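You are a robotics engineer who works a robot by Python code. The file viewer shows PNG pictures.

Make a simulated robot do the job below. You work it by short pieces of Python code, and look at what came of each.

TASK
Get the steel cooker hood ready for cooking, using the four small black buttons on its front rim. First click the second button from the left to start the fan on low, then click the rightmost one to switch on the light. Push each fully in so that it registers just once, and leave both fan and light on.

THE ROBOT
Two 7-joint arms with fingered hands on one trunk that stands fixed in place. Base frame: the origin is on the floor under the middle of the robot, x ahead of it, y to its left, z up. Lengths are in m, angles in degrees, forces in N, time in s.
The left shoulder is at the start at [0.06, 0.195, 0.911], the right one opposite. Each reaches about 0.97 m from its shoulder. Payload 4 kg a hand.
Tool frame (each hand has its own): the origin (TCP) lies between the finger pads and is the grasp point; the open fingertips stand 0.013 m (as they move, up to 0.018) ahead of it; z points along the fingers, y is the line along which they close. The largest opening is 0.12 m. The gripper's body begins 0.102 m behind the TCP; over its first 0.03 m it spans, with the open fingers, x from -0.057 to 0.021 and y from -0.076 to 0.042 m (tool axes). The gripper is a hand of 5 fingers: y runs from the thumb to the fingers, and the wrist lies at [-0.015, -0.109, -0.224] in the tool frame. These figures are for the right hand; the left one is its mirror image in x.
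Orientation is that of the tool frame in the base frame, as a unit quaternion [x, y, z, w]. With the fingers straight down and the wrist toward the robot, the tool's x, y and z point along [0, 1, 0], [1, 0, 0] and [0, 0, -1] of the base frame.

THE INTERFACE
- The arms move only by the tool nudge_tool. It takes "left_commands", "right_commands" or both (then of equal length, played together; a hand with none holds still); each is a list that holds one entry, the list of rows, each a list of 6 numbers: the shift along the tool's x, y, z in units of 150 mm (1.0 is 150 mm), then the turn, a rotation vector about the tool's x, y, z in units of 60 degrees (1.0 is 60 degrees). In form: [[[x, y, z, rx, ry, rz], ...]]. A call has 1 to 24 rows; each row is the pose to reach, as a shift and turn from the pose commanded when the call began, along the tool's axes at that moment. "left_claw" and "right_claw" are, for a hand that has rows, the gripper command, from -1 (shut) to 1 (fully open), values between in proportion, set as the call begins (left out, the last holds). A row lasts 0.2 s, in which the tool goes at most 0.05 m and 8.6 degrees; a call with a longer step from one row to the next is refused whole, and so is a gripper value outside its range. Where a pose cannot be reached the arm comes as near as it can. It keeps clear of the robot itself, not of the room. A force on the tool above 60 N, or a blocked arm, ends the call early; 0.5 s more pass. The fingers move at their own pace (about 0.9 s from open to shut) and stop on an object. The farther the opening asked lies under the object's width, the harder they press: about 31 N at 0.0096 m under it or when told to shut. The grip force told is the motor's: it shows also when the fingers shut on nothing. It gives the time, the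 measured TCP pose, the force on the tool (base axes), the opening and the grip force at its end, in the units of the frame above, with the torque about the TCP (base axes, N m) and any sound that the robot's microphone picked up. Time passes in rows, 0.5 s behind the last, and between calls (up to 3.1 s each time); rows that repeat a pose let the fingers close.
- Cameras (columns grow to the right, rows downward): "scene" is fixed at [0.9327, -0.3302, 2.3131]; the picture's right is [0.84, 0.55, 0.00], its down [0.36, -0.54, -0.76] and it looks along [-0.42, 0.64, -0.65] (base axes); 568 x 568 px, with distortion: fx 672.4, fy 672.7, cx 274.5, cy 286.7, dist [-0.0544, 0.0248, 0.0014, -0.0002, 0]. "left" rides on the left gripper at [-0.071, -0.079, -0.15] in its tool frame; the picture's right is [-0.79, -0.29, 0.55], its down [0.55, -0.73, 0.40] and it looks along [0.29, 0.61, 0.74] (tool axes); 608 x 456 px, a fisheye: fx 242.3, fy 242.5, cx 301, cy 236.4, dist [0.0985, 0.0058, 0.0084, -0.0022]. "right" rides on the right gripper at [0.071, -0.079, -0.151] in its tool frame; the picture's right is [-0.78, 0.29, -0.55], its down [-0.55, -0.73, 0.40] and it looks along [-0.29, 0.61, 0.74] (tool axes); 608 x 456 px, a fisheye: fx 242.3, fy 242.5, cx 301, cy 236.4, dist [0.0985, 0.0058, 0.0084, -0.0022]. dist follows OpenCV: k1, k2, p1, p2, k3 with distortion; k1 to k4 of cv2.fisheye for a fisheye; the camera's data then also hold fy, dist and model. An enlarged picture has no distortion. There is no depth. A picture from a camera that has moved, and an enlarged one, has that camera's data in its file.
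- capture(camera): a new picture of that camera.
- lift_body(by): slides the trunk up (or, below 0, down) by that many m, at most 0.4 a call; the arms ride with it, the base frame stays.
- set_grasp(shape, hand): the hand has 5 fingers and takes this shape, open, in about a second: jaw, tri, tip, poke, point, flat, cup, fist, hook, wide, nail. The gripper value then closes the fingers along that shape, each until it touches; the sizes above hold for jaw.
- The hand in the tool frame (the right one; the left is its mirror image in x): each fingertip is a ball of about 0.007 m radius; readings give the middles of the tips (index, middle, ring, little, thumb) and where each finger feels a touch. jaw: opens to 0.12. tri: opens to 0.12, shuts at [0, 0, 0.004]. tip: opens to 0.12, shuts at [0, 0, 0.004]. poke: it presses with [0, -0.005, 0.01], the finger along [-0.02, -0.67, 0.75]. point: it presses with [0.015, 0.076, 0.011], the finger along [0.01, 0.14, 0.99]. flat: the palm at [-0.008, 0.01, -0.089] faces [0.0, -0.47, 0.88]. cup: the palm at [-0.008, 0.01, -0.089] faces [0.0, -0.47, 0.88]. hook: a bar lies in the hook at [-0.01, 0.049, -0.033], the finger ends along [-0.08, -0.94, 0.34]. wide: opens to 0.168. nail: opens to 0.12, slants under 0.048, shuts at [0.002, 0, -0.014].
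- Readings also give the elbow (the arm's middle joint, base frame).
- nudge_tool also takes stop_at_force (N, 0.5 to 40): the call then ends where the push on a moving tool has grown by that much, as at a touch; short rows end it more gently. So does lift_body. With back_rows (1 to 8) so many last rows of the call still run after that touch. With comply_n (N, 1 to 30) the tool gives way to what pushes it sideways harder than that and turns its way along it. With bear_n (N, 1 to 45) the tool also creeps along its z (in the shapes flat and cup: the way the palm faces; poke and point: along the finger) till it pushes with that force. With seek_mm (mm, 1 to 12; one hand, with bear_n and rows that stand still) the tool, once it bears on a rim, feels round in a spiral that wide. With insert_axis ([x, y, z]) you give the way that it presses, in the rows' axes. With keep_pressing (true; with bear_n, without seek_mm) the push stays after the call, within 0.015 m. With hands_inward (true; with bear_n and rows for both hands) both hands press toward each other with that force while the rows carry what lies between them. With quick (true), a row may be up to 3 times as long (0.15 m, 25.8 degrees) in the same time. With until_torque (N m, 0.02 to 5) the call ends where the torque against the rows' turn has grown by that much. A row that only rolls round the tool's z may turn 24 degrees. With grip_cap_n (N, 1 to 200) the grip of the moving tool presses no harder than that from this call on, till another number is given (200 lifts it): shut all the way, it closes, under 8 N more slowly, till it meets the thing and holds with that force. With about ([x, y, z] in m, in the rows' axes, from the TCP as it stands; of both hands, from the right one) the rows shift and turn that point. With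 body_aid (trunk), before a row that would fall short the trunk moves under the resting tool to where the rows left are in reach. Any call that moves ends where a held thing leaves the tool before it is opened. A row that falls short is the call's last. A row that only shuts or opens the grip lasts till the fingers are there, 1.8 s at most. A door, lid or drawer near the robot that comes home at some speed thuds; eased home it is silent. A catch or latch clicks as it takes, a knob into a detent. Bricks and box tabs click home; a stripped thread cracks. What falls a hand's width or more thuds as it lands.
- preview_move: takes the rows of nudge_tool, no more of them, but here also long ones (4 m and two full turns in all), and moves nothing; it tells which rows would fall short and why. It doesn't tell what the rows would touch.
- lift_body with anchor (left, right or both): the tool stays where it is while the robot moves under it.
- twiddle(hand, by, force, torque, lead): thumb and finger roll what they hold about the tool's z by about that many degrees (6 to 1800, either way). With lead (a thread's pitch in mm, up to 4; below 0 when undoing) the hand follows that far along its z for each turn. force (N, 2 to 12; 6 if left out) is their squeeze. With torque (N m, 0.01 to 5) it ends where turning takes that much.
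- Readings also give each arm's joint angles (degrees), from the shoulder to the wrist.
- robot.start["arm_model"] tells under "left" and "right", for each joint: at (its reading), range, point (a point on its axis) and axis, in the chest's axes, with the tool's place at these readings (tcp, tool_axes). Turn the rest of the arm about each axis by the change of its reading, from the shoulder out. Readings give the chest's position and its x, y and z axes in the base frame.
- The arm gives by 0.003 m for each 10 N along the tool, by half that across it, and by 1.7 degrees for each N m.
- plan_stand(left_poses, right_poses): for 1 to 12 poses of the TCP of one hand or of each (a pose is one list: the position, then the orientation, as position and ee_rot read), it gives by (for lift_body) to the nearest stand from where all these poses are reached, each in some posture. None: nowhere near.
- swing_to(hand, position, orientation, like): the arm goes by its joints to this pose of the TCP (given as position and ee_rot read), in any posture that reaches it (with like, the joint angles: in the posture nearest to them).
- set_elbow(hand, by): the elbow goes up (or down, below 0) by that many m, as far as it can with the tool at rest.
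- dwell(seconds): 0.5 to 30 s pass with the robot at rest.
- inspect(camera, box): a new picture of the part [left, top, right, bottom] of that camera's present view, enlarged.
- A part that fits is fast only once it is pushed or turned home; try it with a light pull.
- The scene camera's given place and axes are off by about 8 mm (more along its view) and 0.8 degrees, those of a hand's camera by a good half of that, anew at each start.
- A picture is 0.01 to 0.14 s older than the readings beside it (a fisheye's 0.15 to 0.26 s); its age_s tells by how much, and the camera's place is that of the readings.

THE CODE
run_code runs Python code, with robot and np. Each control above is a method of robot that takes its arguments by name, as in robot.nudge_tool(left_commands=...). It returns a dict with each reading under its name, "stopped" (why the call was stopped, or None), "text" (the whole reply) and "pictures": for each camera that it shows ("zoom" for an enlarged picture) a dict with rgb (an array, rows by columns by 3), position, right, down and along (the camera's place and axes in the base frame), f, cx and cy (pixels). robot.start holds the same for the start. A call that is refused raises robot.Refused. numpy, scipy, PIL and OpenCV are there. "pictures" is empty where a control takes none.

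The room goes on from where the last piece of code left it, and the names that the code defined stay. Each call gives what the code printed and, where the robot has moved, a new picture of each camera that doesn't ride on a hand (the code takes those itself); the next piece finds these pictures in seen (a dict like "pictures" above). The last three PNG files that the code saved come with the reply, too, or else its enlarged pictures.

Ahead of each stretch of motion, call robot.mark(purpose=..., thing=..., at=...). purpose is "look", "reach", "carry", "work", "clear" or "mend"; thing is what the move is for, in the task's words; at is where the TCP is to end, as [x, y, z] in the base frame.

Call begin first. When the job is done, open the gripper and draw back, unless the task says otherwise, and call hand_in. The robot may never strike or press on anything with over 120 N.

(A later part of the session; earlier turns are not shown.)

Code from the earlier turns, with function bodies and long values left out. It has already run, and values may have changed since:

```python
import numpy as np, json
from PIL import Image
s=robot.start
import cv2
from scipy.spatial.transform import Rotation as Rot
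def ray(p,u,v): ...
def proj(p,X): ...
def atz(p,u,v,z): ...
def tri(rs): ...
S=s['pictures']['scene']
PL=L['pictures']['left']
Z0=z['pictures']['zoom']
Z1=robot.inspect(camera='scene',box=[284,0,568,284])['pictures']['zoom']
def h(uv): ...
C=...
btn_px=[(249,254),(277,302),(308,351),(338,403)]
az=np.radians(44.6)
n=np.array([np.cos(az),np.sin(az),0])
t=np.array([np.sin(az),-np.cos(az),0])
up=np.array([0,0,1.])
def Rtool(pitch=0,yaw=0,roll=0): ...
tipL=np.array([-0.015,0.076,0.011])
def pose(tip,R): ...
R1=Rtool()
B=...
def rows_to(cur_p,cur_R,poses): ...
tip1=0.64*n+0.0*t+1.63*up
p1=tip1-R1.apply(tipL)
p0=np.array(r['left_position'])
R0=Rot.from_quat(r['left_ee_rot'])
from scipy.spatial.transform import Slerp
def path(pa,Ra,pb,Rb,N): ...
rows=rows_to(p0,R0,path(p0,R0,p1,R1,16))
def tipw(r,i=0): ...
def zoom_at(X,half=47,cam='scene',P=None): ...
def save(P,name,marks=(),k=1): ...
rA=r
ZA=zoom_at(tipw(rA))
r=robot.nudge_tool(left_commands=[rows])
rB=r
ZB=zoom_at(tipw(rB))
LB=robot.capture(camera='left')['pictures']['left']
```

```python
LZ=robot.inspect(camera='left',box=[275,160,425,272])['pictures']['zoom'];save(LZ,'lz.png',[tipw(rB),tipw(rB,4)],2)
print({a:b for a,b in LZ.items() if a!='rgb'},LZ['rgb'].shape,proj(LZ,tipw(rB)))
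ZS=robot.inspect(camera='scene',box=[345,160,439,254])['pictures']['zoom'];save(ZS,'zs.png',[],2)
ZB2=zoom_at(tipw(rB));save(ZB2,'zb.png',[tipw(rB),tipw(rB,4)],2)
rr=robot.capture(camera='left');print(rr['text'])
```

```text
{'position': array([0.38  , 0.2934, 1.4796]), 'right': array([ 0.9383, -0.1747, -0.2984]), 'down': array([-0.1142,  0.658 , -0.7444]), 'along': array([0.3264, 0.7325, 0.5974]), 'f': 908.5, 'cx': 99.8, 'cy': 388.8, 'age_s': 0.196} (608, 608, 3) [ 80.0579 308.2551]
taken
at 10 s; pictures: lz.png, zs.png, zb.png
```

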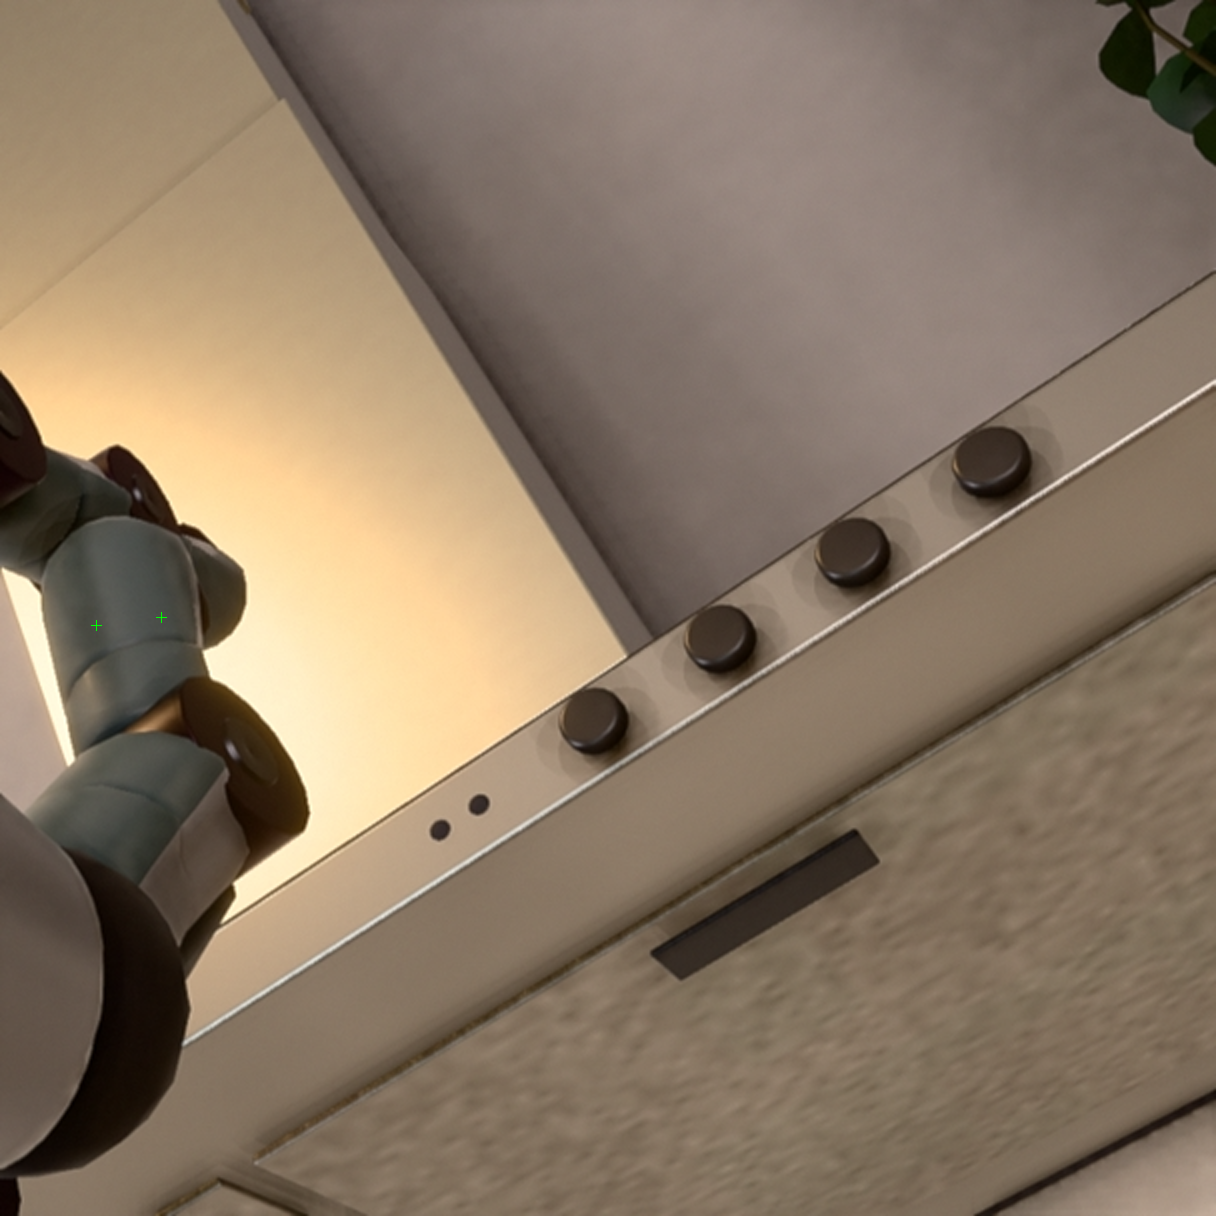

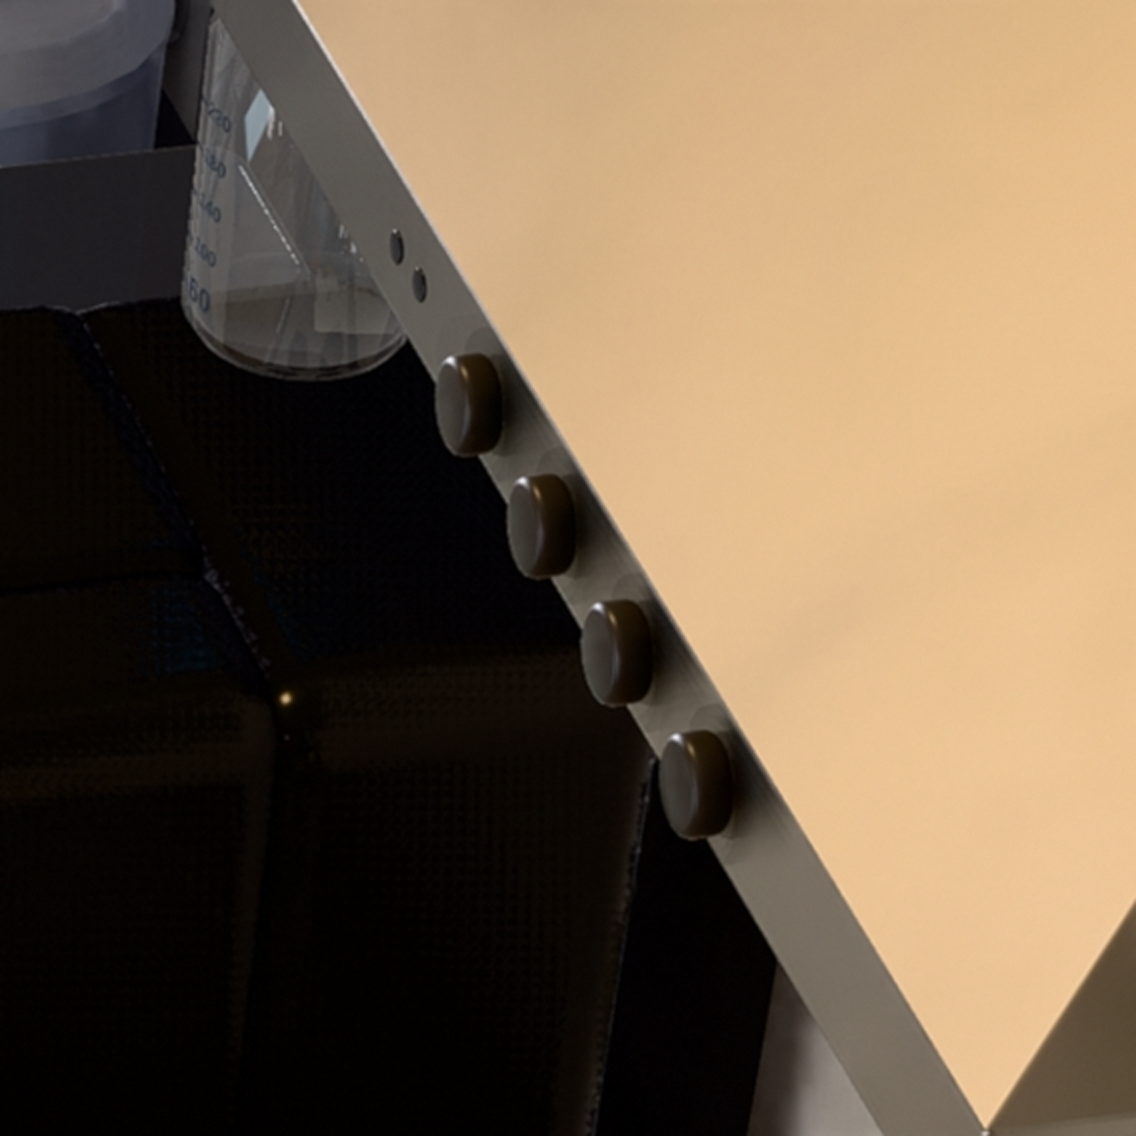

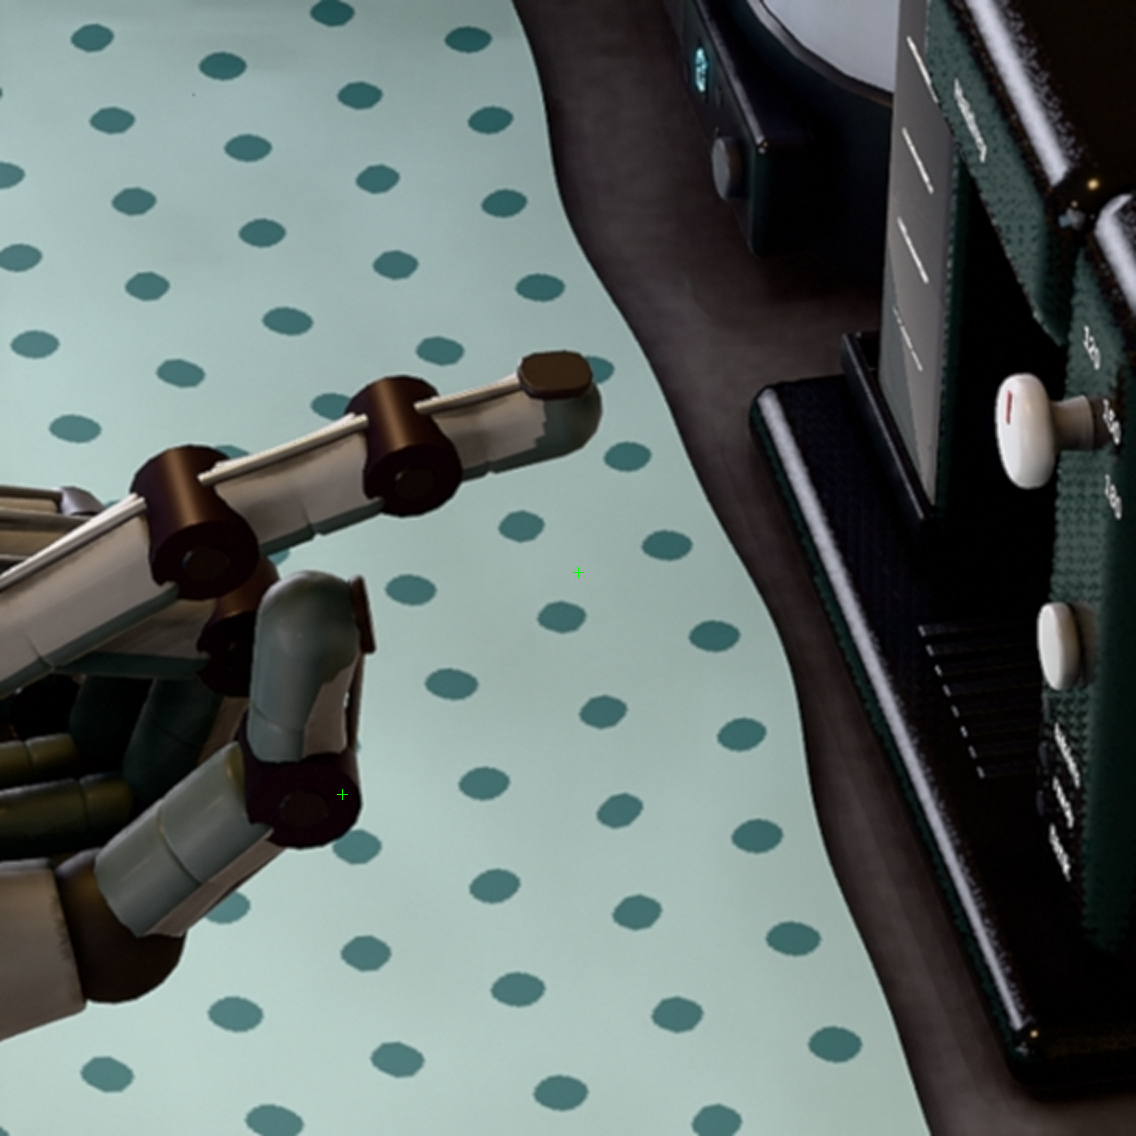

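```python
from scipy.optimize import least_squares
def corr(P,c):
    Q=dict(P);M=np.column_stack([P['right'],P['down'],P['along']])
    M2=M@Rot.from_rotvec(c[3:]).as_matrix()
    Q['position']=np.array(P['position'])+M@c[:3];Q['right'],Q['down'],Q['along']=M2.T
    return Q
h=lambda uv:np.array([uv[0]/2-.25,uv[1]/2-.25])
known=[('s',ZB2,tipw(rB),h((553,410)),3),('s',ZB2,tipw(rB,4),h((310,622)),4),
       ('s',ZA,tipw(rA),(288,198),6),('s',ZA,tipw(rA,4),(168,78),6),
       ('l',LZ,tipw(rB),h((190,590)),4),('l',LZ,tipw(rB,4),h((120,590)),6)]
bobs=[('s',ZS,[(454,408),(526,528),(600,655),(677,787)],1.5),('l',LZ,[(592,716),(719,634),(852,547),(991,457)],1.5)]
lobs=[('s',ZS,[(397,247),(420,285)],1.),('l',LZ,[(440,830),(479,804)],1.)]
free=[[('s',S,h(a),1.),('l',PL,h(b),1.)] for a,b in [((815,832),(422,768)),((623,864),(540,879)),((760,705),(377,889))]]
free+=[[('s',Z1,(65,151),1.5),('l',LB,h((364,669)),1.5)],[('s',ZS,h((986,1132)),2),('l',LB,h((892,324)),1.)]]
F0=np.array([tri([ray(P,*uv) for _,P,uv,_ in f])[0] for f in free])
def unpack(x):
    a=x[15];n_=np.array([np.cos(a),np.sin(a),0]);t_=np.array([np.sin(a),-np.cos(a),0])
    B=[x[12:15]+t_*x[16]*(i-1) for i in range(4)]
    Ls=[x[12:15]+t_*x[17+i]+n_*x[19] for i in range(2)]
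    return {'s':x[:6],'l':x[6:12]},B,Ls,x[20:].reshape(-1,3),n_,t_
def res(x):
    C,B,Ls,F,_,_=unpack(x);e=[]
    e+=list(x[:3]/0.006)+list(x[3:6]/np.radians(0.6))+list(x[6:9]/0.003)+list(x[9:12]/np.radians(0.35))
    for c,P,X,uv,sg in known: e+=list((proj(corr(P,C[c]),X)-uv)/sg)
    for obs,XX in ((bobs,B),(lobs,Ls)):
        for c,P,uvs,sg in obs:
            for X,uv in zip(XX,uvs):
                if uv is not None: e+=list((proj(corr(P,C[c]),X)-h(uv))/sg)
    for f,X in zip(free,F):
        for c,P,uv,sg in f: e+=list((proj(corr(P,C[c]),X)-uv)/sg)
    return np.array(e)
x0=np.r_[np.zeros(12),0.56,0.6,1.65,az,0.033,-0.08,-0.07,0.008,F0.ravel()]
def solve():
    global sol,C,B,Ls,F,n,t
    sol=least_squares(res,x0,x_scale=0.01)
    C,B,Ls,F,n,t=unpack(sol.x)
    cov=np.linalg.inv(sol.jac.T@sol.jac)
    print('cost',sol.cost,'\n',np.round(sol.fun,1));print(C);print(np.array(B),np.sqrt(np.diag(cov))[12:17],np.degrees(sol.x[15]),sol.x[16:20]);print(F)
solve()
print([(b@n,b@t) for b in B],tipw(rB)@n,tipw(rB)@t)
```

```text
cost 7.230468002098516 
 [ 0.3  0.8  0.2 -1.5  0.1  0.5 -0.8  0.7  0.7 -0.7 -0.7 -1.1 -0.4 -0.8
  0.7  0.9 -1.4 -0.3  0.9 -0.  -0.3  0.1  0.5  0.3  0.2 -0.1 -0.1  0.3
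  0.  -0.   0.1 -0.2 -0.1 -0.1 -0.2 -0.2 -0.2 -0.   0.1 -0.3 -0.  -0.
 -0.1  0.1  0.1  0.   0.2  0.3 -0.1 -0.4  0.3 -0.3  0.1  0.4 -0.3  0.3
  0.   0.1 -0.   0.1 -0.2 -0.1  0.4  0.1  0.1  0.2 -0.7 -0.1]
{'s': array([ 0.0021,  0.0047,  0.0013, -0.0162,  0.0011,  0.0054]), 'l': array([-0.0023,  0.0021,  0.0022, -0.0041, -0.004 , -0.0066])}
[[0.5765 0.5501 1.6894]
 [0.5976 0.5288 1.6894]
 [0.6186 0.5074 1.6894]
 [0.6397 0.486  1.6894]] [0.0009 0.001  0.001  0.0069 0.0002] 44.58929028213382 [ 0.03   -0.0707 -0.0606  0.0051]
[[0.637  0.7464 0.9286]
 [0.4583 0.5672 0.9319]
 [0.4795 0.9083 0.9266]
 [0.2551 0.8853 1.6992]
 [0.706  0.4278 1.6997]]
[(np.float64(0.7967688836457543), np.float64(0.012923538289112293)), (np.float64(0.7967688836457543), np.float64(0.042942764243710095)), (np.float64(0.7967688836457544), np.float64(0.07296199019830789)), (np.float64(0.7967688836457543), np.float64(0.10298121615290573))] 0.6357113293396959 -0.0013966417410059644
at 10 s; pictures: none, as the robot has not moved
```

```python
pc=np.array(rB['left_position']);Rc=Rot.from_quat(rB['left_ee_rot'])
tipc=np.array(rB['left_fingertips'][0])
R2=Rtool(roll=-10)
def tcp_for(ball,R): return np.array(ball)-R.apply(tipc)
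for R_ in (Rtool(),R2):
    ps=[(tcp_for(B[1]-n*0.037,R_),R_),(tcp_for(B[1]+n*0.005,R_),R_),(tcp_for(B[1]-n*0.03,R_),R_),(tcp_for(B[3]-n*0.03,R_),R_),(tcp_for(B[3]+n*0.005,R_),R_)]
    pv=robot.preview_move(left_commands=[rows_to(pc,Rc,ps)]);print(pv['text'],[k for k in pv])
```

```text
left hand would fall short: row 1, 2, 3, 4, 5 (row 1: joint 5 at its end (1 is at the shoulder); short by 0.145 m and 2.0 degrees; another posture of the arm reaches the last pose; with body_aid the robot looks for a place from which the rows are in reach)
left fingertips at the last pose, as now bent (base frame): [[0.64, 0.486, 1.692], [0.571, 0.453, 1.604], [0.557, 0.459, 1.602], [0.546, 0.465, 1.603], [0.619, 0.458, 1.662]] ['stopped', 'text', 'left hand would fall short', 'left fingertips at the last pose, as now bent (base frame)', 'pictures']
left hand would fall short: row 1 (row 1: joint 5 at its end (1 is at the shoulder); short by 0.149 m and 10.0 degrees; another posture of the arm reaches the last pose; with body_aid the robot looks for a place from which the rows are in reach)
left fingertips at the last pose, as now bent (base frame): [[0.64, 0.486, 1.692], [0.582, 0.442, 1.601], [0.568, 0.447, 1.597], [0.557, 0.453, 1.596], [0.623, 0.454, 1.663]] ['stopped', 'text', 'left hand would fall short', 'left fingertips at the last pose, as now bent (base frame)', 'pictures']
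at 10 s; pictures: scene
```

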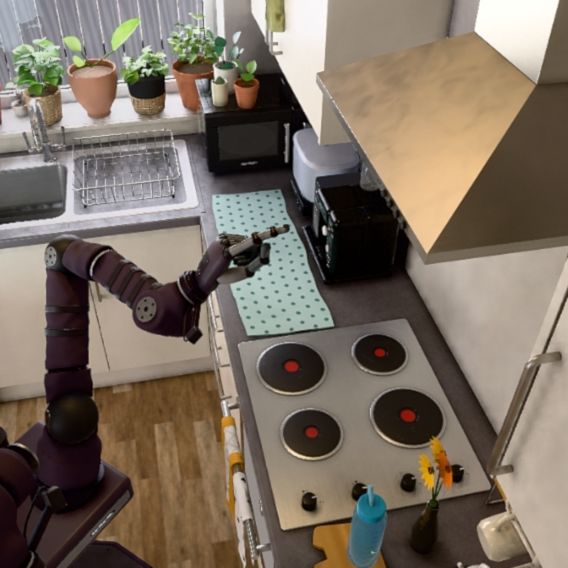

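```python
am=s['arm_model']['left']
Q0=np.array(am['at']);RG=np.array(am['range']);PT=np.array(am['point']);AX=np.array(am['axis']);AX/=np.linalg.norm(AX,axis=1)[:,None]
T0=np.array(am['tcp']);TR=Rot.from_matrix(np.array(am['tool_axes']).T)
chest=np.array(rB['chest position'])
def fk(q,full=False):
    R=Rot.identity();p=np.zeros(3);pts=[]
    for i in range(7):
        pts.append(R.apply(PT[i])+p+chest)
        Ri=Rot.from_rotvec(AX[i]*np.radians(q[i]-Q0[i]))
        p=p+R.apply(PT[i]-Ri.apply(PT[i]));R=R*Ri
    out=(R.apply(T0)+p+chest,R*TR)
    return out+(np.array(pts),) if full else out
qB=np.array(rB['left_joint angles'])
a,b,c=fk(qB,True);print(a,b.as_quat(),c[3])
def ik(p,R,q0,wq=1e-4):
    def f(q):
        a,b=fk(q);return np.r_[(a-p)*100,(b*R.inv()).as_rotvec()*30,(q-q0)*wq*10]
    so=least_squares(f,np.clip(q0,RG[:,0]+.01,RG[:,1]-.01),bounds=(RG[:,0],RG[:,1]))
    return so.x,np.linalg.norm(so.fun[:6])
def track(poses,q):
    out=[]
    for p,R in poses:
        q,e=ik(p,R,q);out.append((q,e))
    return out
for pit,yaw,roll in [(0,0,0),(0,0,-10),(0,0,-30),(0,0,-45),(0,0,30),(-10,0,-20),(0,-10,-20),(0,10,-20)]:
    R_=Rtool(pit,yaw,roll)
    pa=tcp_for(B[1]-n*0.037,R_)
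    o=track(path(pc,Rc,pa,R_,5)+[(tcp_for(B[1]+n*0.003,R_),R_),(tcp_for(B[3]+n*0.003,R_),R_)],qB)
    print(pit,yaw,roll)
    for q,e in o[::2]: print('  ',np.round(q),round(e,3),fk(q,True)[2][3])
```

```text
[0.435  0.4521 1.5568] [0.2723 0.659  0.647  0.2701] [-0.08    0.3876  1.3745]
0 0 0
   [ -19.  -29.  -19.  121. -164.   59.  119.] 0.248 [-0.0685  0.3619  1.3968]
   [  -4.  -18.  -12.  108. -164.   53.  129.] 0.683 [-0.0149  0.3266  1.4318]
   [  23.  -10.    8.   97. -164.   47.  137.] 0.759 [0.0362 0.3025 1.448 ]
   [  59.    2.   51.   86. -164.   50.  130.] 0.0 [0.1023 0.3316 1.4353]
0 0 -10
   [ -16.  -28.  -17.  121. -164.   60.  123.] 0.015 [-0.0675  0.3523  1.4026]
   [ -16.  -17.  -21.  108. -162.   59.  129.] 0.0 [-0.0021  0.3448  1.4265]
   [ -16.   -7.  -23.   97. -160.   57.  134.] 0.0 [0.0527 0.3331 1.4375]
   [ -16.    5.  -24.   86. -156.   57.  136.] 0.0 [0.1228 0.3133 1.4391]
0 0 -30
   [ -29.  -28.  -25.  121. -163.   66.  118.] 0.0 [-0.0522  0.383   1.3905]
   [ -31.  -13.  -29.  106. -155.   70.  132.] 0.0 [0.0296 0.3529 1.4272]
   [ -30.    0.  -31.   92. -145.   70.  142.] 0.0 [0.0979 0.3164 1.4418]
   [ -27.   13.  -33.   79. -139.   66.  144.] 0.0 [0.1683 0.28   1.4373]
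0 0 -45
   [ -30.  -27.  -25.  121. -161.   67.  119.] 0.0 [-0.0468  0.3819  1.3933]
   [ -32.   -9.  -28.  104. -148.   76.  137.] 0.0 [0.0508 0.3411 1.434 ]
   [ -30.    7.  -28.   85. -133.   76.  148.] 0.0 [0.1325 0.2936 1.4435]
   [ -26.   21.  -29.   69. -126.   71.  148.] 0.0 [0.2063 0.2572 1.4273]
0 0 30
   [ -38.  -33.  -29.  120. -164.   59.  104.] 0.667 [-0.0606  0.412   1.365 ]
   [ -84.  -47.  -47.  106. -164.   52.   56.] 0.549 [0.0607 0.5117 1.2715]
   [ -84.  -41.  -52.   94. -159.   36.   47.] 0.0 [0.0655 0.4954 1.3001]
   [-102.  -41.  -64.   84. -164.   37.   46.] 0.0 [0.1385 0.485  1.2997]
-10 0 -20
   [ -29.  -29.  -24.  121. -161.   64.  115.] 0.0 [-0.0568  0.383   1.3886]
   [ -31.  -16.  -25.  107. -150.   65.  119.] 0.0 [0.0103 0.3598 1.4212]
   [ -31.   -6.  -27.   94. -139.   63.  122.] 0.0 [0.0661 0.3317 1.4381]
   [ -29.    7.  -29.   82. -134.   59.  125.] 0.0 [0.1334 0.2956 1.4427]
0 -10 -20
   [ -23.  -29.  -22.  121. -164.   61.  121.] 0.003 [-0.0645  0.3704  1.3935]
   [ -26.  -18.  -27.  108. -163.   58.  134.] 0.0 [-0.004   0.3606  1.4182]
   [ -26.   -9.  -32.   97. -160.   54.  146.] 0.0 [0.0467 0.343  1.433 ]
   [ -25.    4.  -34.   86. -156.   53.  150.] 0.0 [0.1158 0.3124 1.4407]
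0 10 -20
   [ -29.  -28.  -25.  121. -163.   66.  116.] 0.0 [-0.0517  0.3812  1.3919]
   [ -29.  -11.  -28.  106. -156.   72.  125.] 0.0 [0.0343 0.3483 1.4298]
   [ -27.    2.  -30.   91. -146.   74.  131.] 0.0 [0.1085 0.312  1.442 ]
   [ -24.   15.  -31.   77. -140.   70.  132.] 0.0 [0.1798 0.2783 1.4337]
at 10 s; pictures: none, as the robot has not moved
```

```python
R2=Rtool(-5,0,-25)
ball0=tipw(rB);ball1=B[1]-n*0.037
sl=Slerp([0,1],Rot.concatenate([Rc,R2]))
N=7
u=np.arange(1,N+1)/N;w=0.4*u+0.6*(3*u**2-2*u**3);wr=1-(1-u)**1.6
ap=[(tcp_for(ball0+(ball1-ball0)*a,sl(b)),sl(b)) for a,b in zip(w,wr)]
rest=[(tcp_for(X,R2),R2) for X in (B[1]+n*0.005,B[1]-n*0.03,B[3]-n*0.03,B[3]+n*0.005,B[3]-n*0.12)]
pv=robot.preview_move(left_commands=[rows_to(pc,Rc,ap+rest)]);print(pv['text'])
if 'every row is in reach' in pv['text']:
    robot.mark(purpose='reach',thing='second button from the left on the cooker hood',at=[float(a) for a in ap[-1][0]])
    r=robot.nudge_tool(left_commands=[rows_to(pc,Rc,ap)]);print(r['text'])
    rC=r;print(tipw(r),ball1,tipw(r)-ball1)
    LC0=robot.capture(camera='left')['pictures']['left']
    LC=zoom_at((tipw(r)+B[2])/2,half=70,cam='left',P=LC0);save(corr(LC,C['l']),'lc.png',[tipw(r)]+B,2)
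    ZC=zoom_at((tipw(r)+B[1])/2,P=corr(S,C['s']));save(corr(ZC,C['s']),'zc.png',[tipw(r),tipw(r,4)]+B,2)
```

```text
every row is in reach
left fingertips at the last pose, as now bent (base frame): [[0.551, 0.398, 1.69], [0.503, 0.333, 1.606], [0.491, 0.336, 1.599], [0.48, 0.342, 1.595], [0.537, 0.361, 1.668]]
t: 12.3
left_position: [0.5749, 0.4803, 1.6179]
left_ee_rot: [0.131, 0.72, 0.557, 0.393]
left_contact_force: [-0.5, -0.4, 0.4]
left_moment: [-0.01, -0.04, 0.0]
left_finger_gap: 0.0
left_gripper_force: 0.1
left_shape: point
left_fingertips: [[-0.0143, 0.0755, 0.0049], [0.0098, -0.0106, -0.0693], [0.0241, -0.0131, -0.0745], [0.0357, -0.0116, -0.0793], [-0.0204, 0.0458, -0.0297]]
left_joint angles: [-26.8, -3.5, -25.5, 93.6, -143.8, 66.4, 132.7]
left_elbow: [0.0772, 0.3249, 1.4378]
right_position: [0.5779, -0.1947, 1.4361]
right_ee_rot: [0.707, 0.708, -0.001, -0.001]
right_contact_force: [-0.4, -0.4, 0.0]
right_moment: [0.01, -0.02, 0.0]
right_finger_gap: 0.1199
right_gripper_force: 0.0
right_shape: jaw
right_fingertips: [[0.0056, 0.0671, 0.0056], [-0.0106, 0.0671, 0.0046], [-0.0278, 0.0684, -0.0005], [-0.0435, 0.0691, -0.0182], [-0.0002, -0.0676, 0.0023]]
right_joint angles: [-24.0, 16.1, 9.4, 53.4, -36.3, 85.7, 20.3]
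right_elbow: [0.1793, -0.2516, 1.4388]
left joints allow a turn about the tool's z of: [120.0, -100.0]
trunk travel left (down, up): [-0.533, 0.057]
chest position: [0.0022, 0.0002, 1.111]
chest axes: [[1.0, 0.0, -0.0014], [0.0, 1.0, -0.0004], [0.0014, 0.0004, 1.0]]
[0.569  0.5008 1.6919] [0.5712 0.5028 1.6894] [-0.0022 -0.0019  0.0024]
at 12 s; pictures: scene, lc.png, zc.png
```

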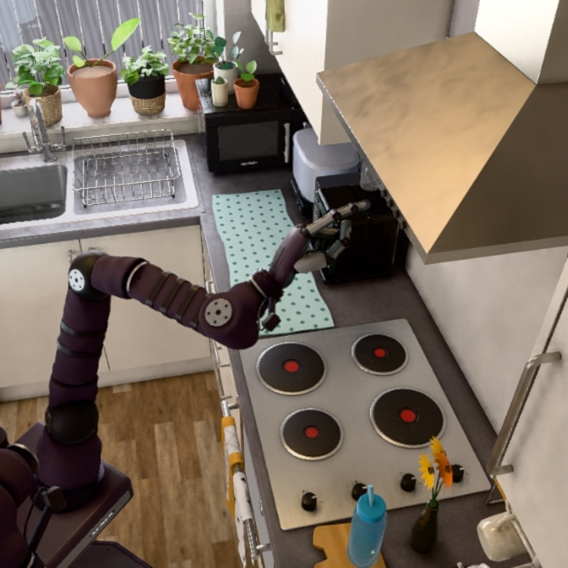

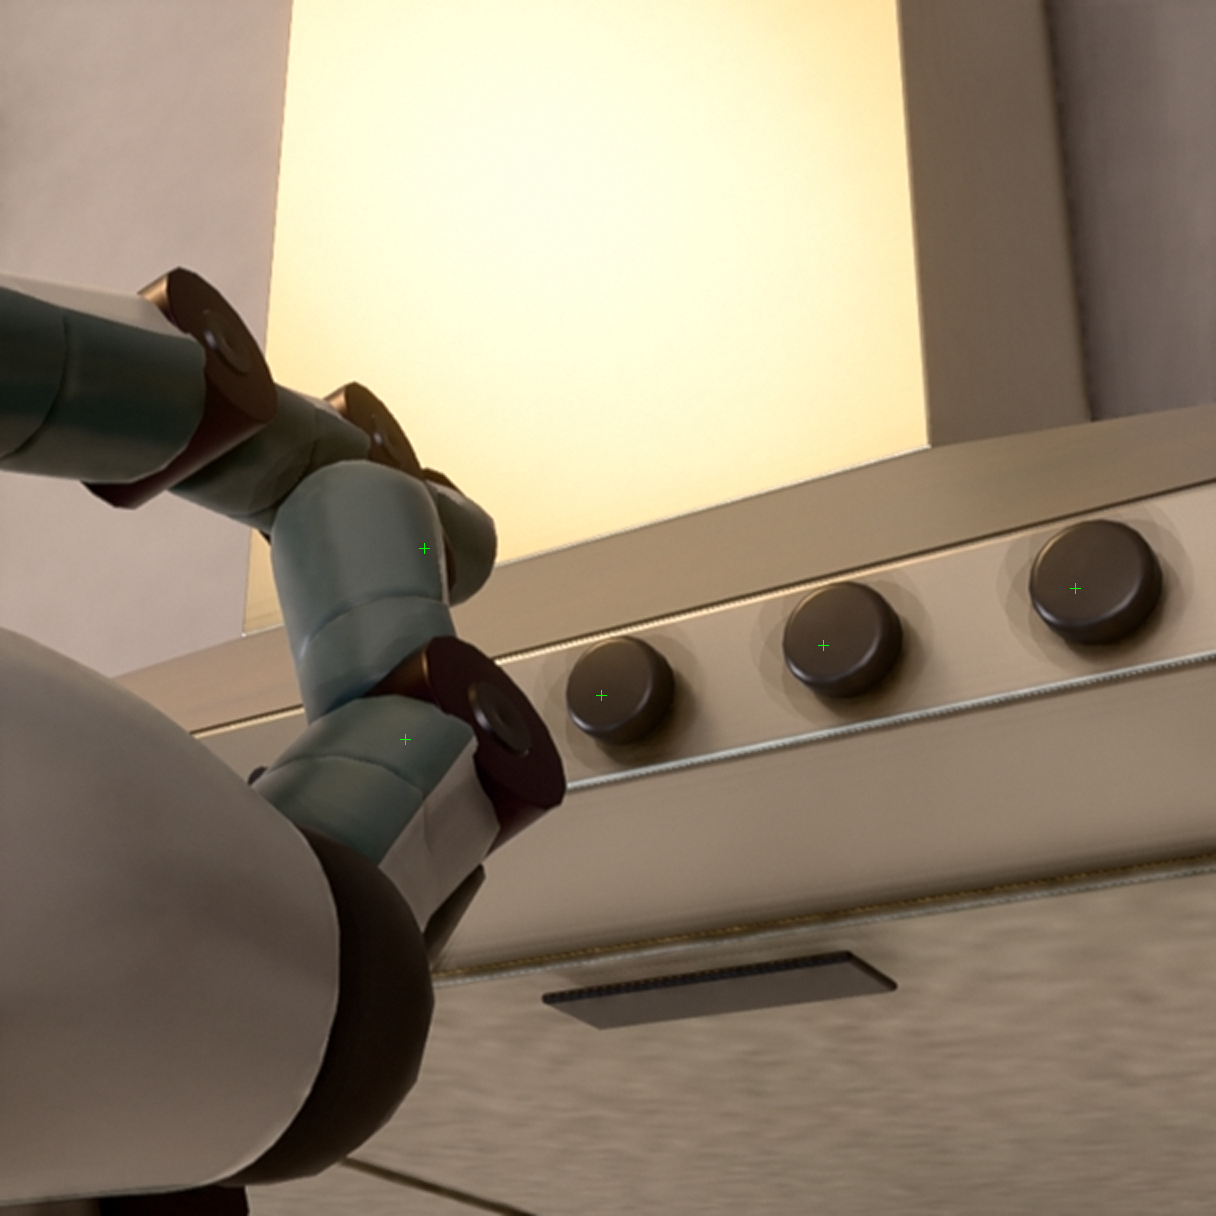

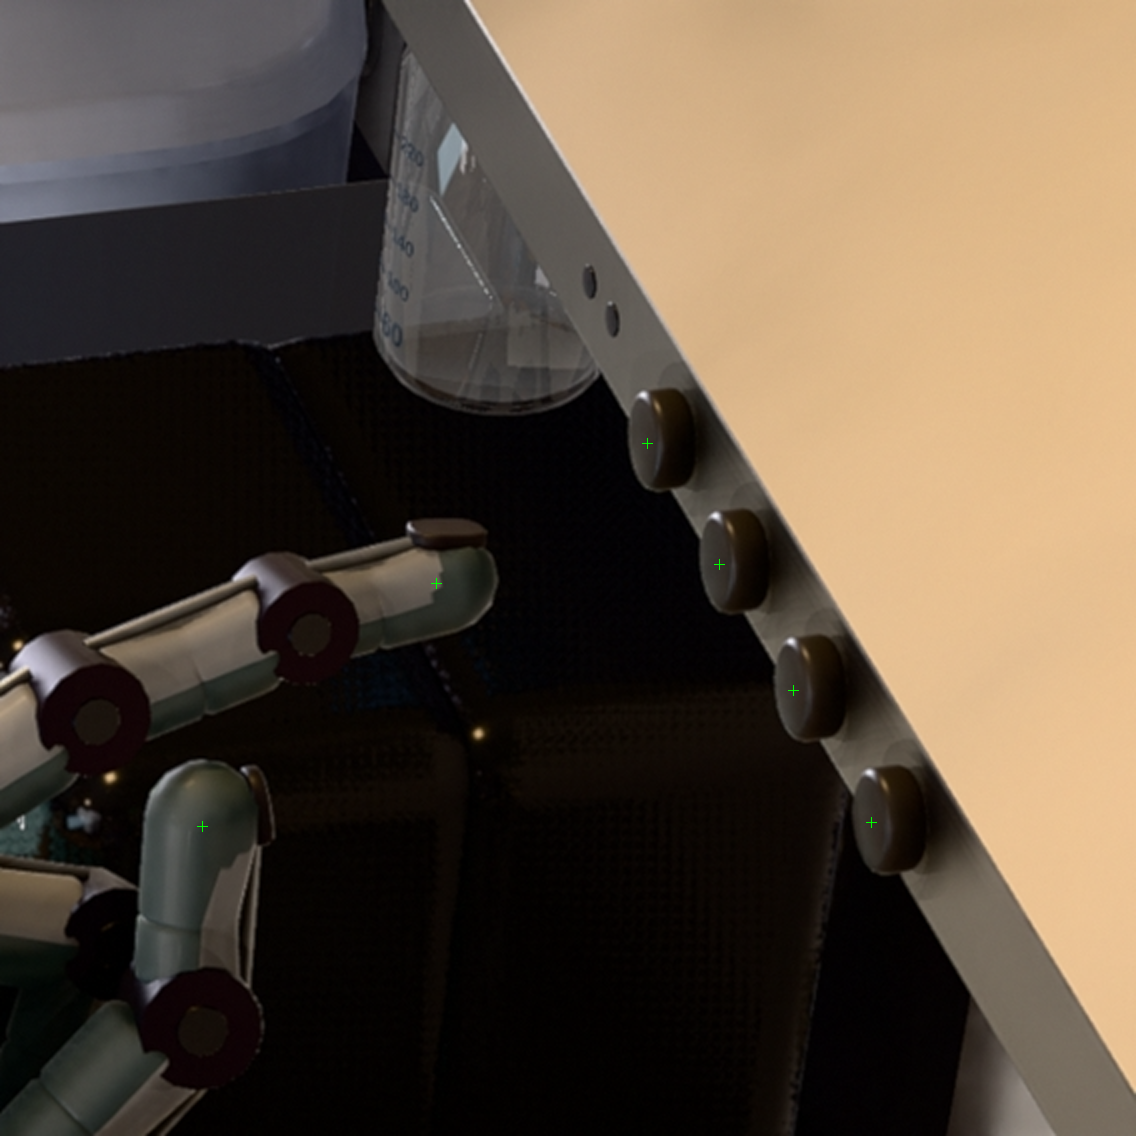

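```python
known+=[('s',ZC,tipw(rC),h((446,583)),2),('s',ZC,tipw(rC,4),h((201,820)),4),('l',LC,tipw(rC),h((436,545)),4)]
bobs+=[('l',LC,[None,(611,685),(834,634),(1087,575)],1.5)]
x0=sol.x.copy();solve()
d=B[1]-tipw(rC);print(d@n,d@t,d[2])
```

```text
cost 14.031816628264508 
 [-0.3  0.7  0.  -1.6  0.4  0.3 -1.3  1.2  0.4  0.5 -0.2 -1.6  0.2 -1.
  1.1  0.6 -1.3 -0.6  1.1 -0.3  0.6  0.2  1.5  0.1 -1.5  0.3  0.6  0.8
 -0.4  0.5  0.3 -0.2  0.   0.3  0.1  0.3  0.3  0.3  0.1 -0.3  0.  -0.5
  0.  -0.3  0.2 -0.6 -0.4  0.3 -0.6  0.2 -0.2  0.5 -0.  -0.5 -0.2 -0.3
  0.3 -0.3  0.4  0.   0.   0.1 -0.1  0.1  0.1  0.8 -0.5  0.5  0.3  0.5
 -0.3  0.5 -0.1 -0.1  0.3  0.1  0.1  0.3 -1.  -0.1]
{'s': array([-0.0019,  0.0041,  0.0003, -0.017 ,  0.0044,  0.0032]), 'l': array([-0.0038,  0.0037,  0.0012,  0.0028, -0.0012, -0.0095])}
[[0.5765 0.549  1.6904]
 [0.5976 0.5275 1.6904]
 [0.6187 0.5061 1.6904]
 [0.6398 0.4846 1.6904]] [0.0004 0.0007 0.0005 0.0065 0.0002] 44.481769031140374 [ 0.0301 -0.0709 -0.0608  0.0051]
[[0.6397 0.7489 0.9249]
 [0.4598 0.5698 0.9271]
 [0.4814 0.9142 0.9197]
 [0.2563 0.883  1.7002]
 [0.706  0.4262 1.7011]]
0.03911453869328275 0.0010011637316102685 -0.0014451677448394928
at 12 s; pictures: none, as the robot has not moved
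```

```python
def shift_rows(r,ds):
    R=Rot.from_quat(r['left_ee_rot'])
    return [[float(a) for a in R.inv().apply(d)/0.15]+[0.,0.,0.] for d in ds]
def lat(v): return v-n*(v@n)
def press(r,Bk,name,F=9):
    d=Bk-tipw(r);gap=d@n-0.007;l=lat(d)
    print('gap',gap,'lateral',l@t,l[2])
    if np.linalg.norm(l)<0.0007: l=l*0
    assert 0.003<gap<0.014 and np.linalg.norm(l)<0.004
    a=[gap*0.35,gap-0.003]
    while a[-1]<gap+0.0115: a.append(a[-1]+0.0015)
    ds=[l*min(1,(i+1)/2)+n*x for i,x in enumerate(a)]
    ds+=[l+n*(-0.001),l+n*(-0.008)]
    robot.mark(purpose='work',thing=name,at=[float(x) for x in np.array(r['left_position'])+l+n*(gap+0.004)])
    return robot.nudge_tool(left_commands=[shift_rows(r,ds)],stop_at_force=F,back_rows=2)
d=B[1]-n*0.016-tipw(rC)
robot.mark(purpose='reach',thing='second button from the left on the cooker hood',at=[float(x) for x in np.array(rC['left_position'])+d])
rD=robot.nudge_tool(left_commands=[shift_rows(rC,[d*0.55,d])])
print(rD['left_contact_force'],rD['left_fingertips'][0])
rE=press(rD,B[1],'second button from the left on the cooker hood')
print(rE['text']);d=B[1]-tipw(rE);print(d@n,d@t,d[2])
ZE=zoom_at((tipw(rC)+B[1])/2,P=corr(S,C['s']));save(ZE,'ze.png',[],2)
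LE=robot.capture(camera='left')['pictures']['left'];save(LE,'le.png',[],2)
```

```text
[0.3, 0.0, 0.5] [-0.0143, 0.0755, 0.0049]
gap 0.009809238140731171 lateral 0.0007254340987796541 0.001072461156964355
t: 17.3
left_position: [0.5847, 0.4862, 1.6166]
left_ee_rot: [0.132, 0.719, 0.558, 0.392]
left_contact_force: [0.6, 0.3, -0.4]
left_moment: [-0.01, -0.02, 0.0]
left_finger_gap: 0.1144
left_gripper_force: 0.0
left_shape: point
left_fingertips: [[-0.0153, 0.0751, 0.0044], [0.0098, -0.0106, -0.0693], [0.0241, -0.0131, -0.0745], [0.0357, -0.0116, -0.0793], [-0.0204, 0.0458, -0.0297]]
left_joint angles: [-25.5, -2.0, -26.1, 91.8, -143.8, 65.0, 134.2]
left_elbow: [0.0872, 0.3179, 1.4396]
right_position: [0.5777, -0.1948, 1.4362]
right_ee_rot: [0.707, 0.708, -0.001, -0.001]
right_contact_force: [-0.6, 0.7, -0.5]
right_moment: [0.0, 0.01, 0.02]
right_finger_gap: 0.1199
right_gripper_force: 0.1
right_shape: jaw
right_fingertips: [[0.0056, 0.0671, 0.0056], [-0.0106, 0.0671, 0.0046], [-0.0278, 0.0684, -0.0005], [-0.0435, 0.0691, -0.0182], [-0.0002, -0.0676, 0.0023]]
right_joint angles: [-24.0, 16.1, 9.4, 53.5, -36.3, 85.7, 20.3]
right_elbow: [0.1793, -0.2516, 1.4388]
left joints allow a turn about the tool's z of: [30.0, -100.0]
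trunk travel left (down, up): [-0.533, 0.057]
chest position: [0.0022, 0.0003, 1.111]
chest axes: [[1.0, 0.0, -0.0014], [0.0, 1.0, -0.0004], [0.0014, 0.0004, 1.0]]
heard: click
0.028593989462364786 -0.0029982761988522396 -0.00031629664386501055
at 17 s; pictures: scene, ze.png, le.png
```

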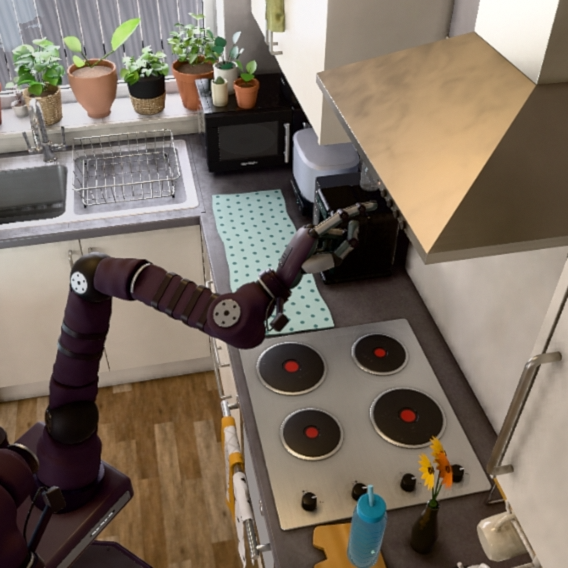

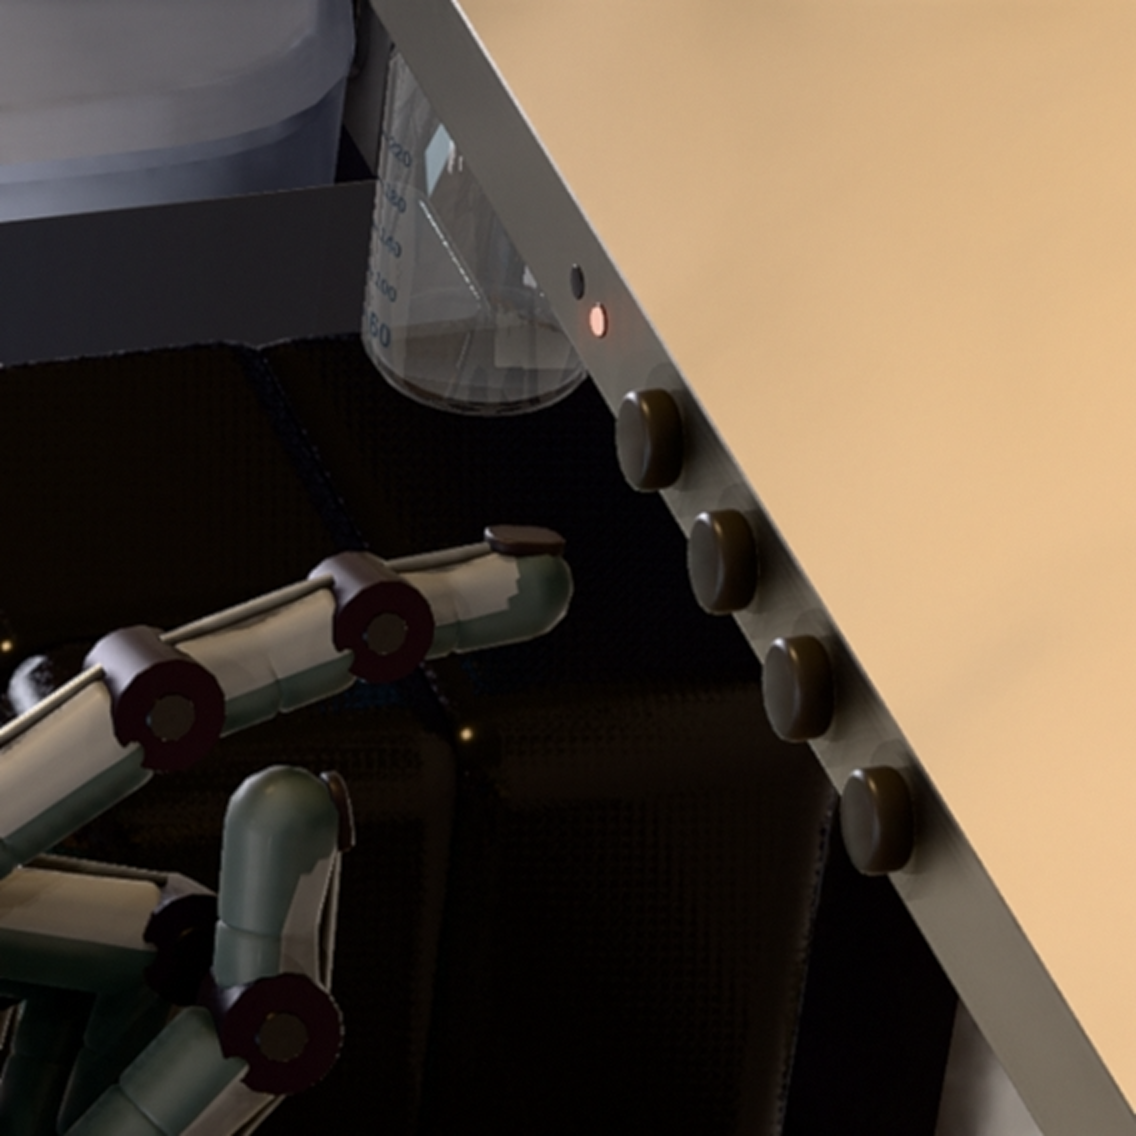

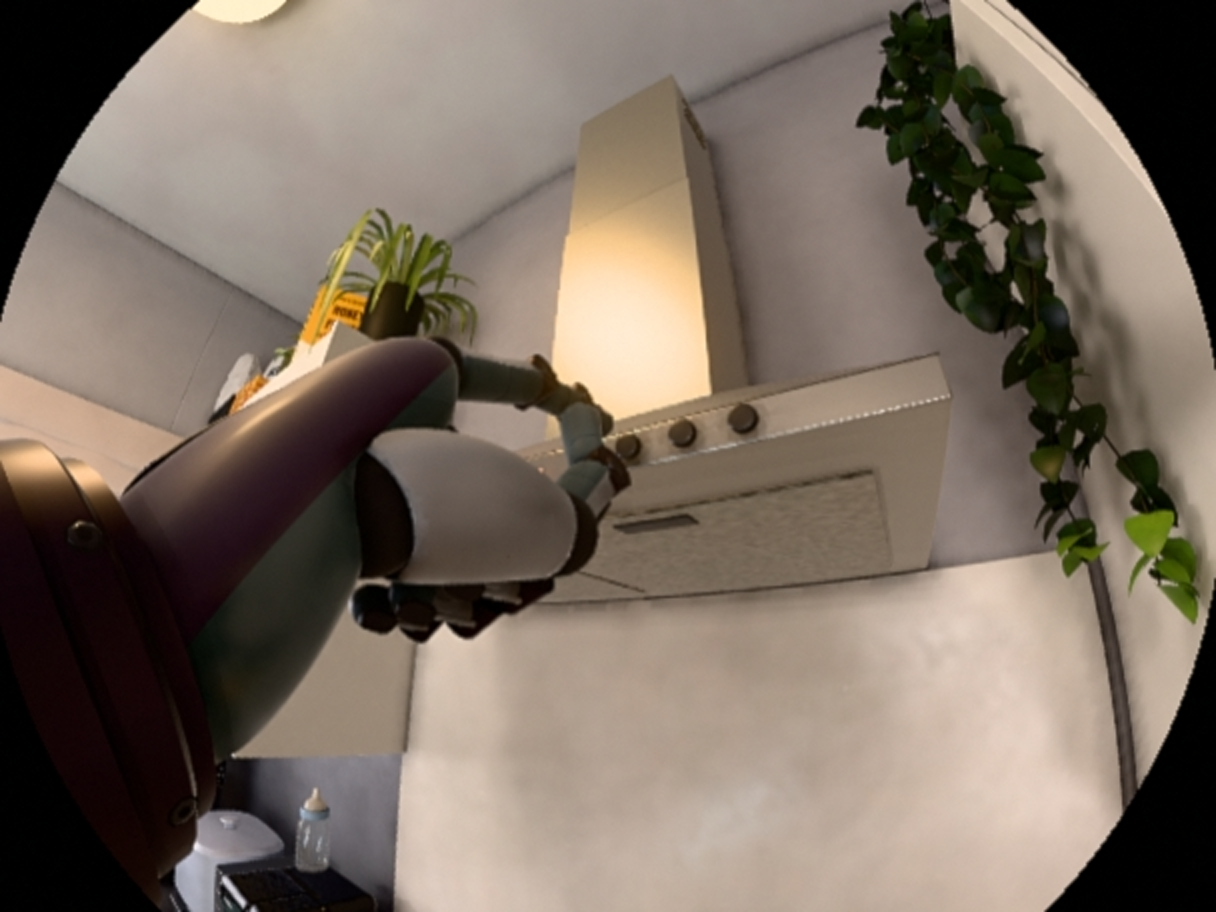

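```python
print(rE['stopped'])
d=B[3]-n*0.016-tipw(rE)
l=lat(d);dn=n*(d@n)
robot.mark(purpose='reach',thing='rightmost button on the cooker hood',at=[float(x) for x in np.array(rE['left_position'])+d])
rF=robot.nudge_tool(left_commands=[shift_rows(rE,[l*0.28+dn*0.05,l*0.68+dn*0.25,l*0.94+dn*0.65,d])])
print(rF['left_contact_force'],rF['left_fingertips'][0],rF['stopped'],rF.get('heard'))
ZF=zoom_at((tipw(rC)+B[2])/2,P=corr(S,C['s']));save(corr(ZF,C['s']),'zf.png',[tipw(rF)]+B,2)
rG=press(rF,B[3],'rightmost button on the cooker hood')
print(rG['stopped'],rG['text']);d=B[3]-tipw(rG);print(d@n,d@t,d[2])
ZG=zoom_at((tipw(rC)+B[2])/2,P=corr(S,C['s']));save(ZG,'zg.png',[],2)
LG=robot.capture(camera='left')['pictures']['left'];save(LG,'lg.png',[],2)
```

```text
None
[-0.8, -0.2, 0.3] [-0.0153, 0.0751, 0.0044] None None
gap 0.008126995243692238 lateral 0.0016826332124270336 -0.00019082948797177757
None t: 22.3
left_position: [0.6275, 0.4462, 1.6163]
left_ee_rot: [0.13, 0.72, 0.556, 0.394]
left_contact_force: [-0.4, 0.7, 0.3]
left_moment: [-0.01, 0.0, 0.02]
left_finger_gap: 0.1144
left_gripper_force: 0.1
left_shape: point
left_fingertips: [[-0.0153, 0.0751, 0.0044], [0.0098, -0.0106, -0.0693], [0.0241, -0.0131, -0.0745], [0.0357, -0.0116, -0.0793], [-0.0204, 0.0458, -0.0297]]
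left_joint angles: [-26.2, 5.5, -24.3, 86.5, -140.0, 67.8, 133.3]
left_elbow: [0.1272, 0.2986, 1.4431]
right_position: [0.5779, -0.195, 1.4361]
right_ee_rot: [0.707, 0.708, -0.001, -0.001]
right_contact_force: [0.4, -0.8, 0.0]
right_moment: [0.01, 0.01, -0.02]
right_finger_gap: 0.1199
right_gripper_force: 0.0
right_shape: jaw
right_fingertips: [[0.0056, 0.0671, 0.0056], [-0.0106, 0.0671, 0.0046], [-0.0278, 0.0684, -0.0005], [-0.0435, 0.0691, -0.0182], [-0.0002, -0.0676, 0.0023]]
right_joint angles: [-24.0, 16.0, 9.4, 53.5, -36.3, 85.7, 20.3]
right_elbow: [0.1793, -0.2516, 1.4388]
left joints allow a turn about the tool's z of: [80.0, -80.0]
a touch in row 12; it went on from row 13
trunk travel left (down, up): [-0.533, 0.057]
chest position: [0.0024, 0.0002, 1.111]
chest axes: [[1.0, 0.0, -0.0016], [0.0, 1.0, -0.0003], [0.0016, 0.0003, 1.0]]
heard: click
0.02595750089798163 -0.0007877024120374901 0.00012288045852404395
at 22 s; pictures: scene, zf.png, zg.png, lg.png
```

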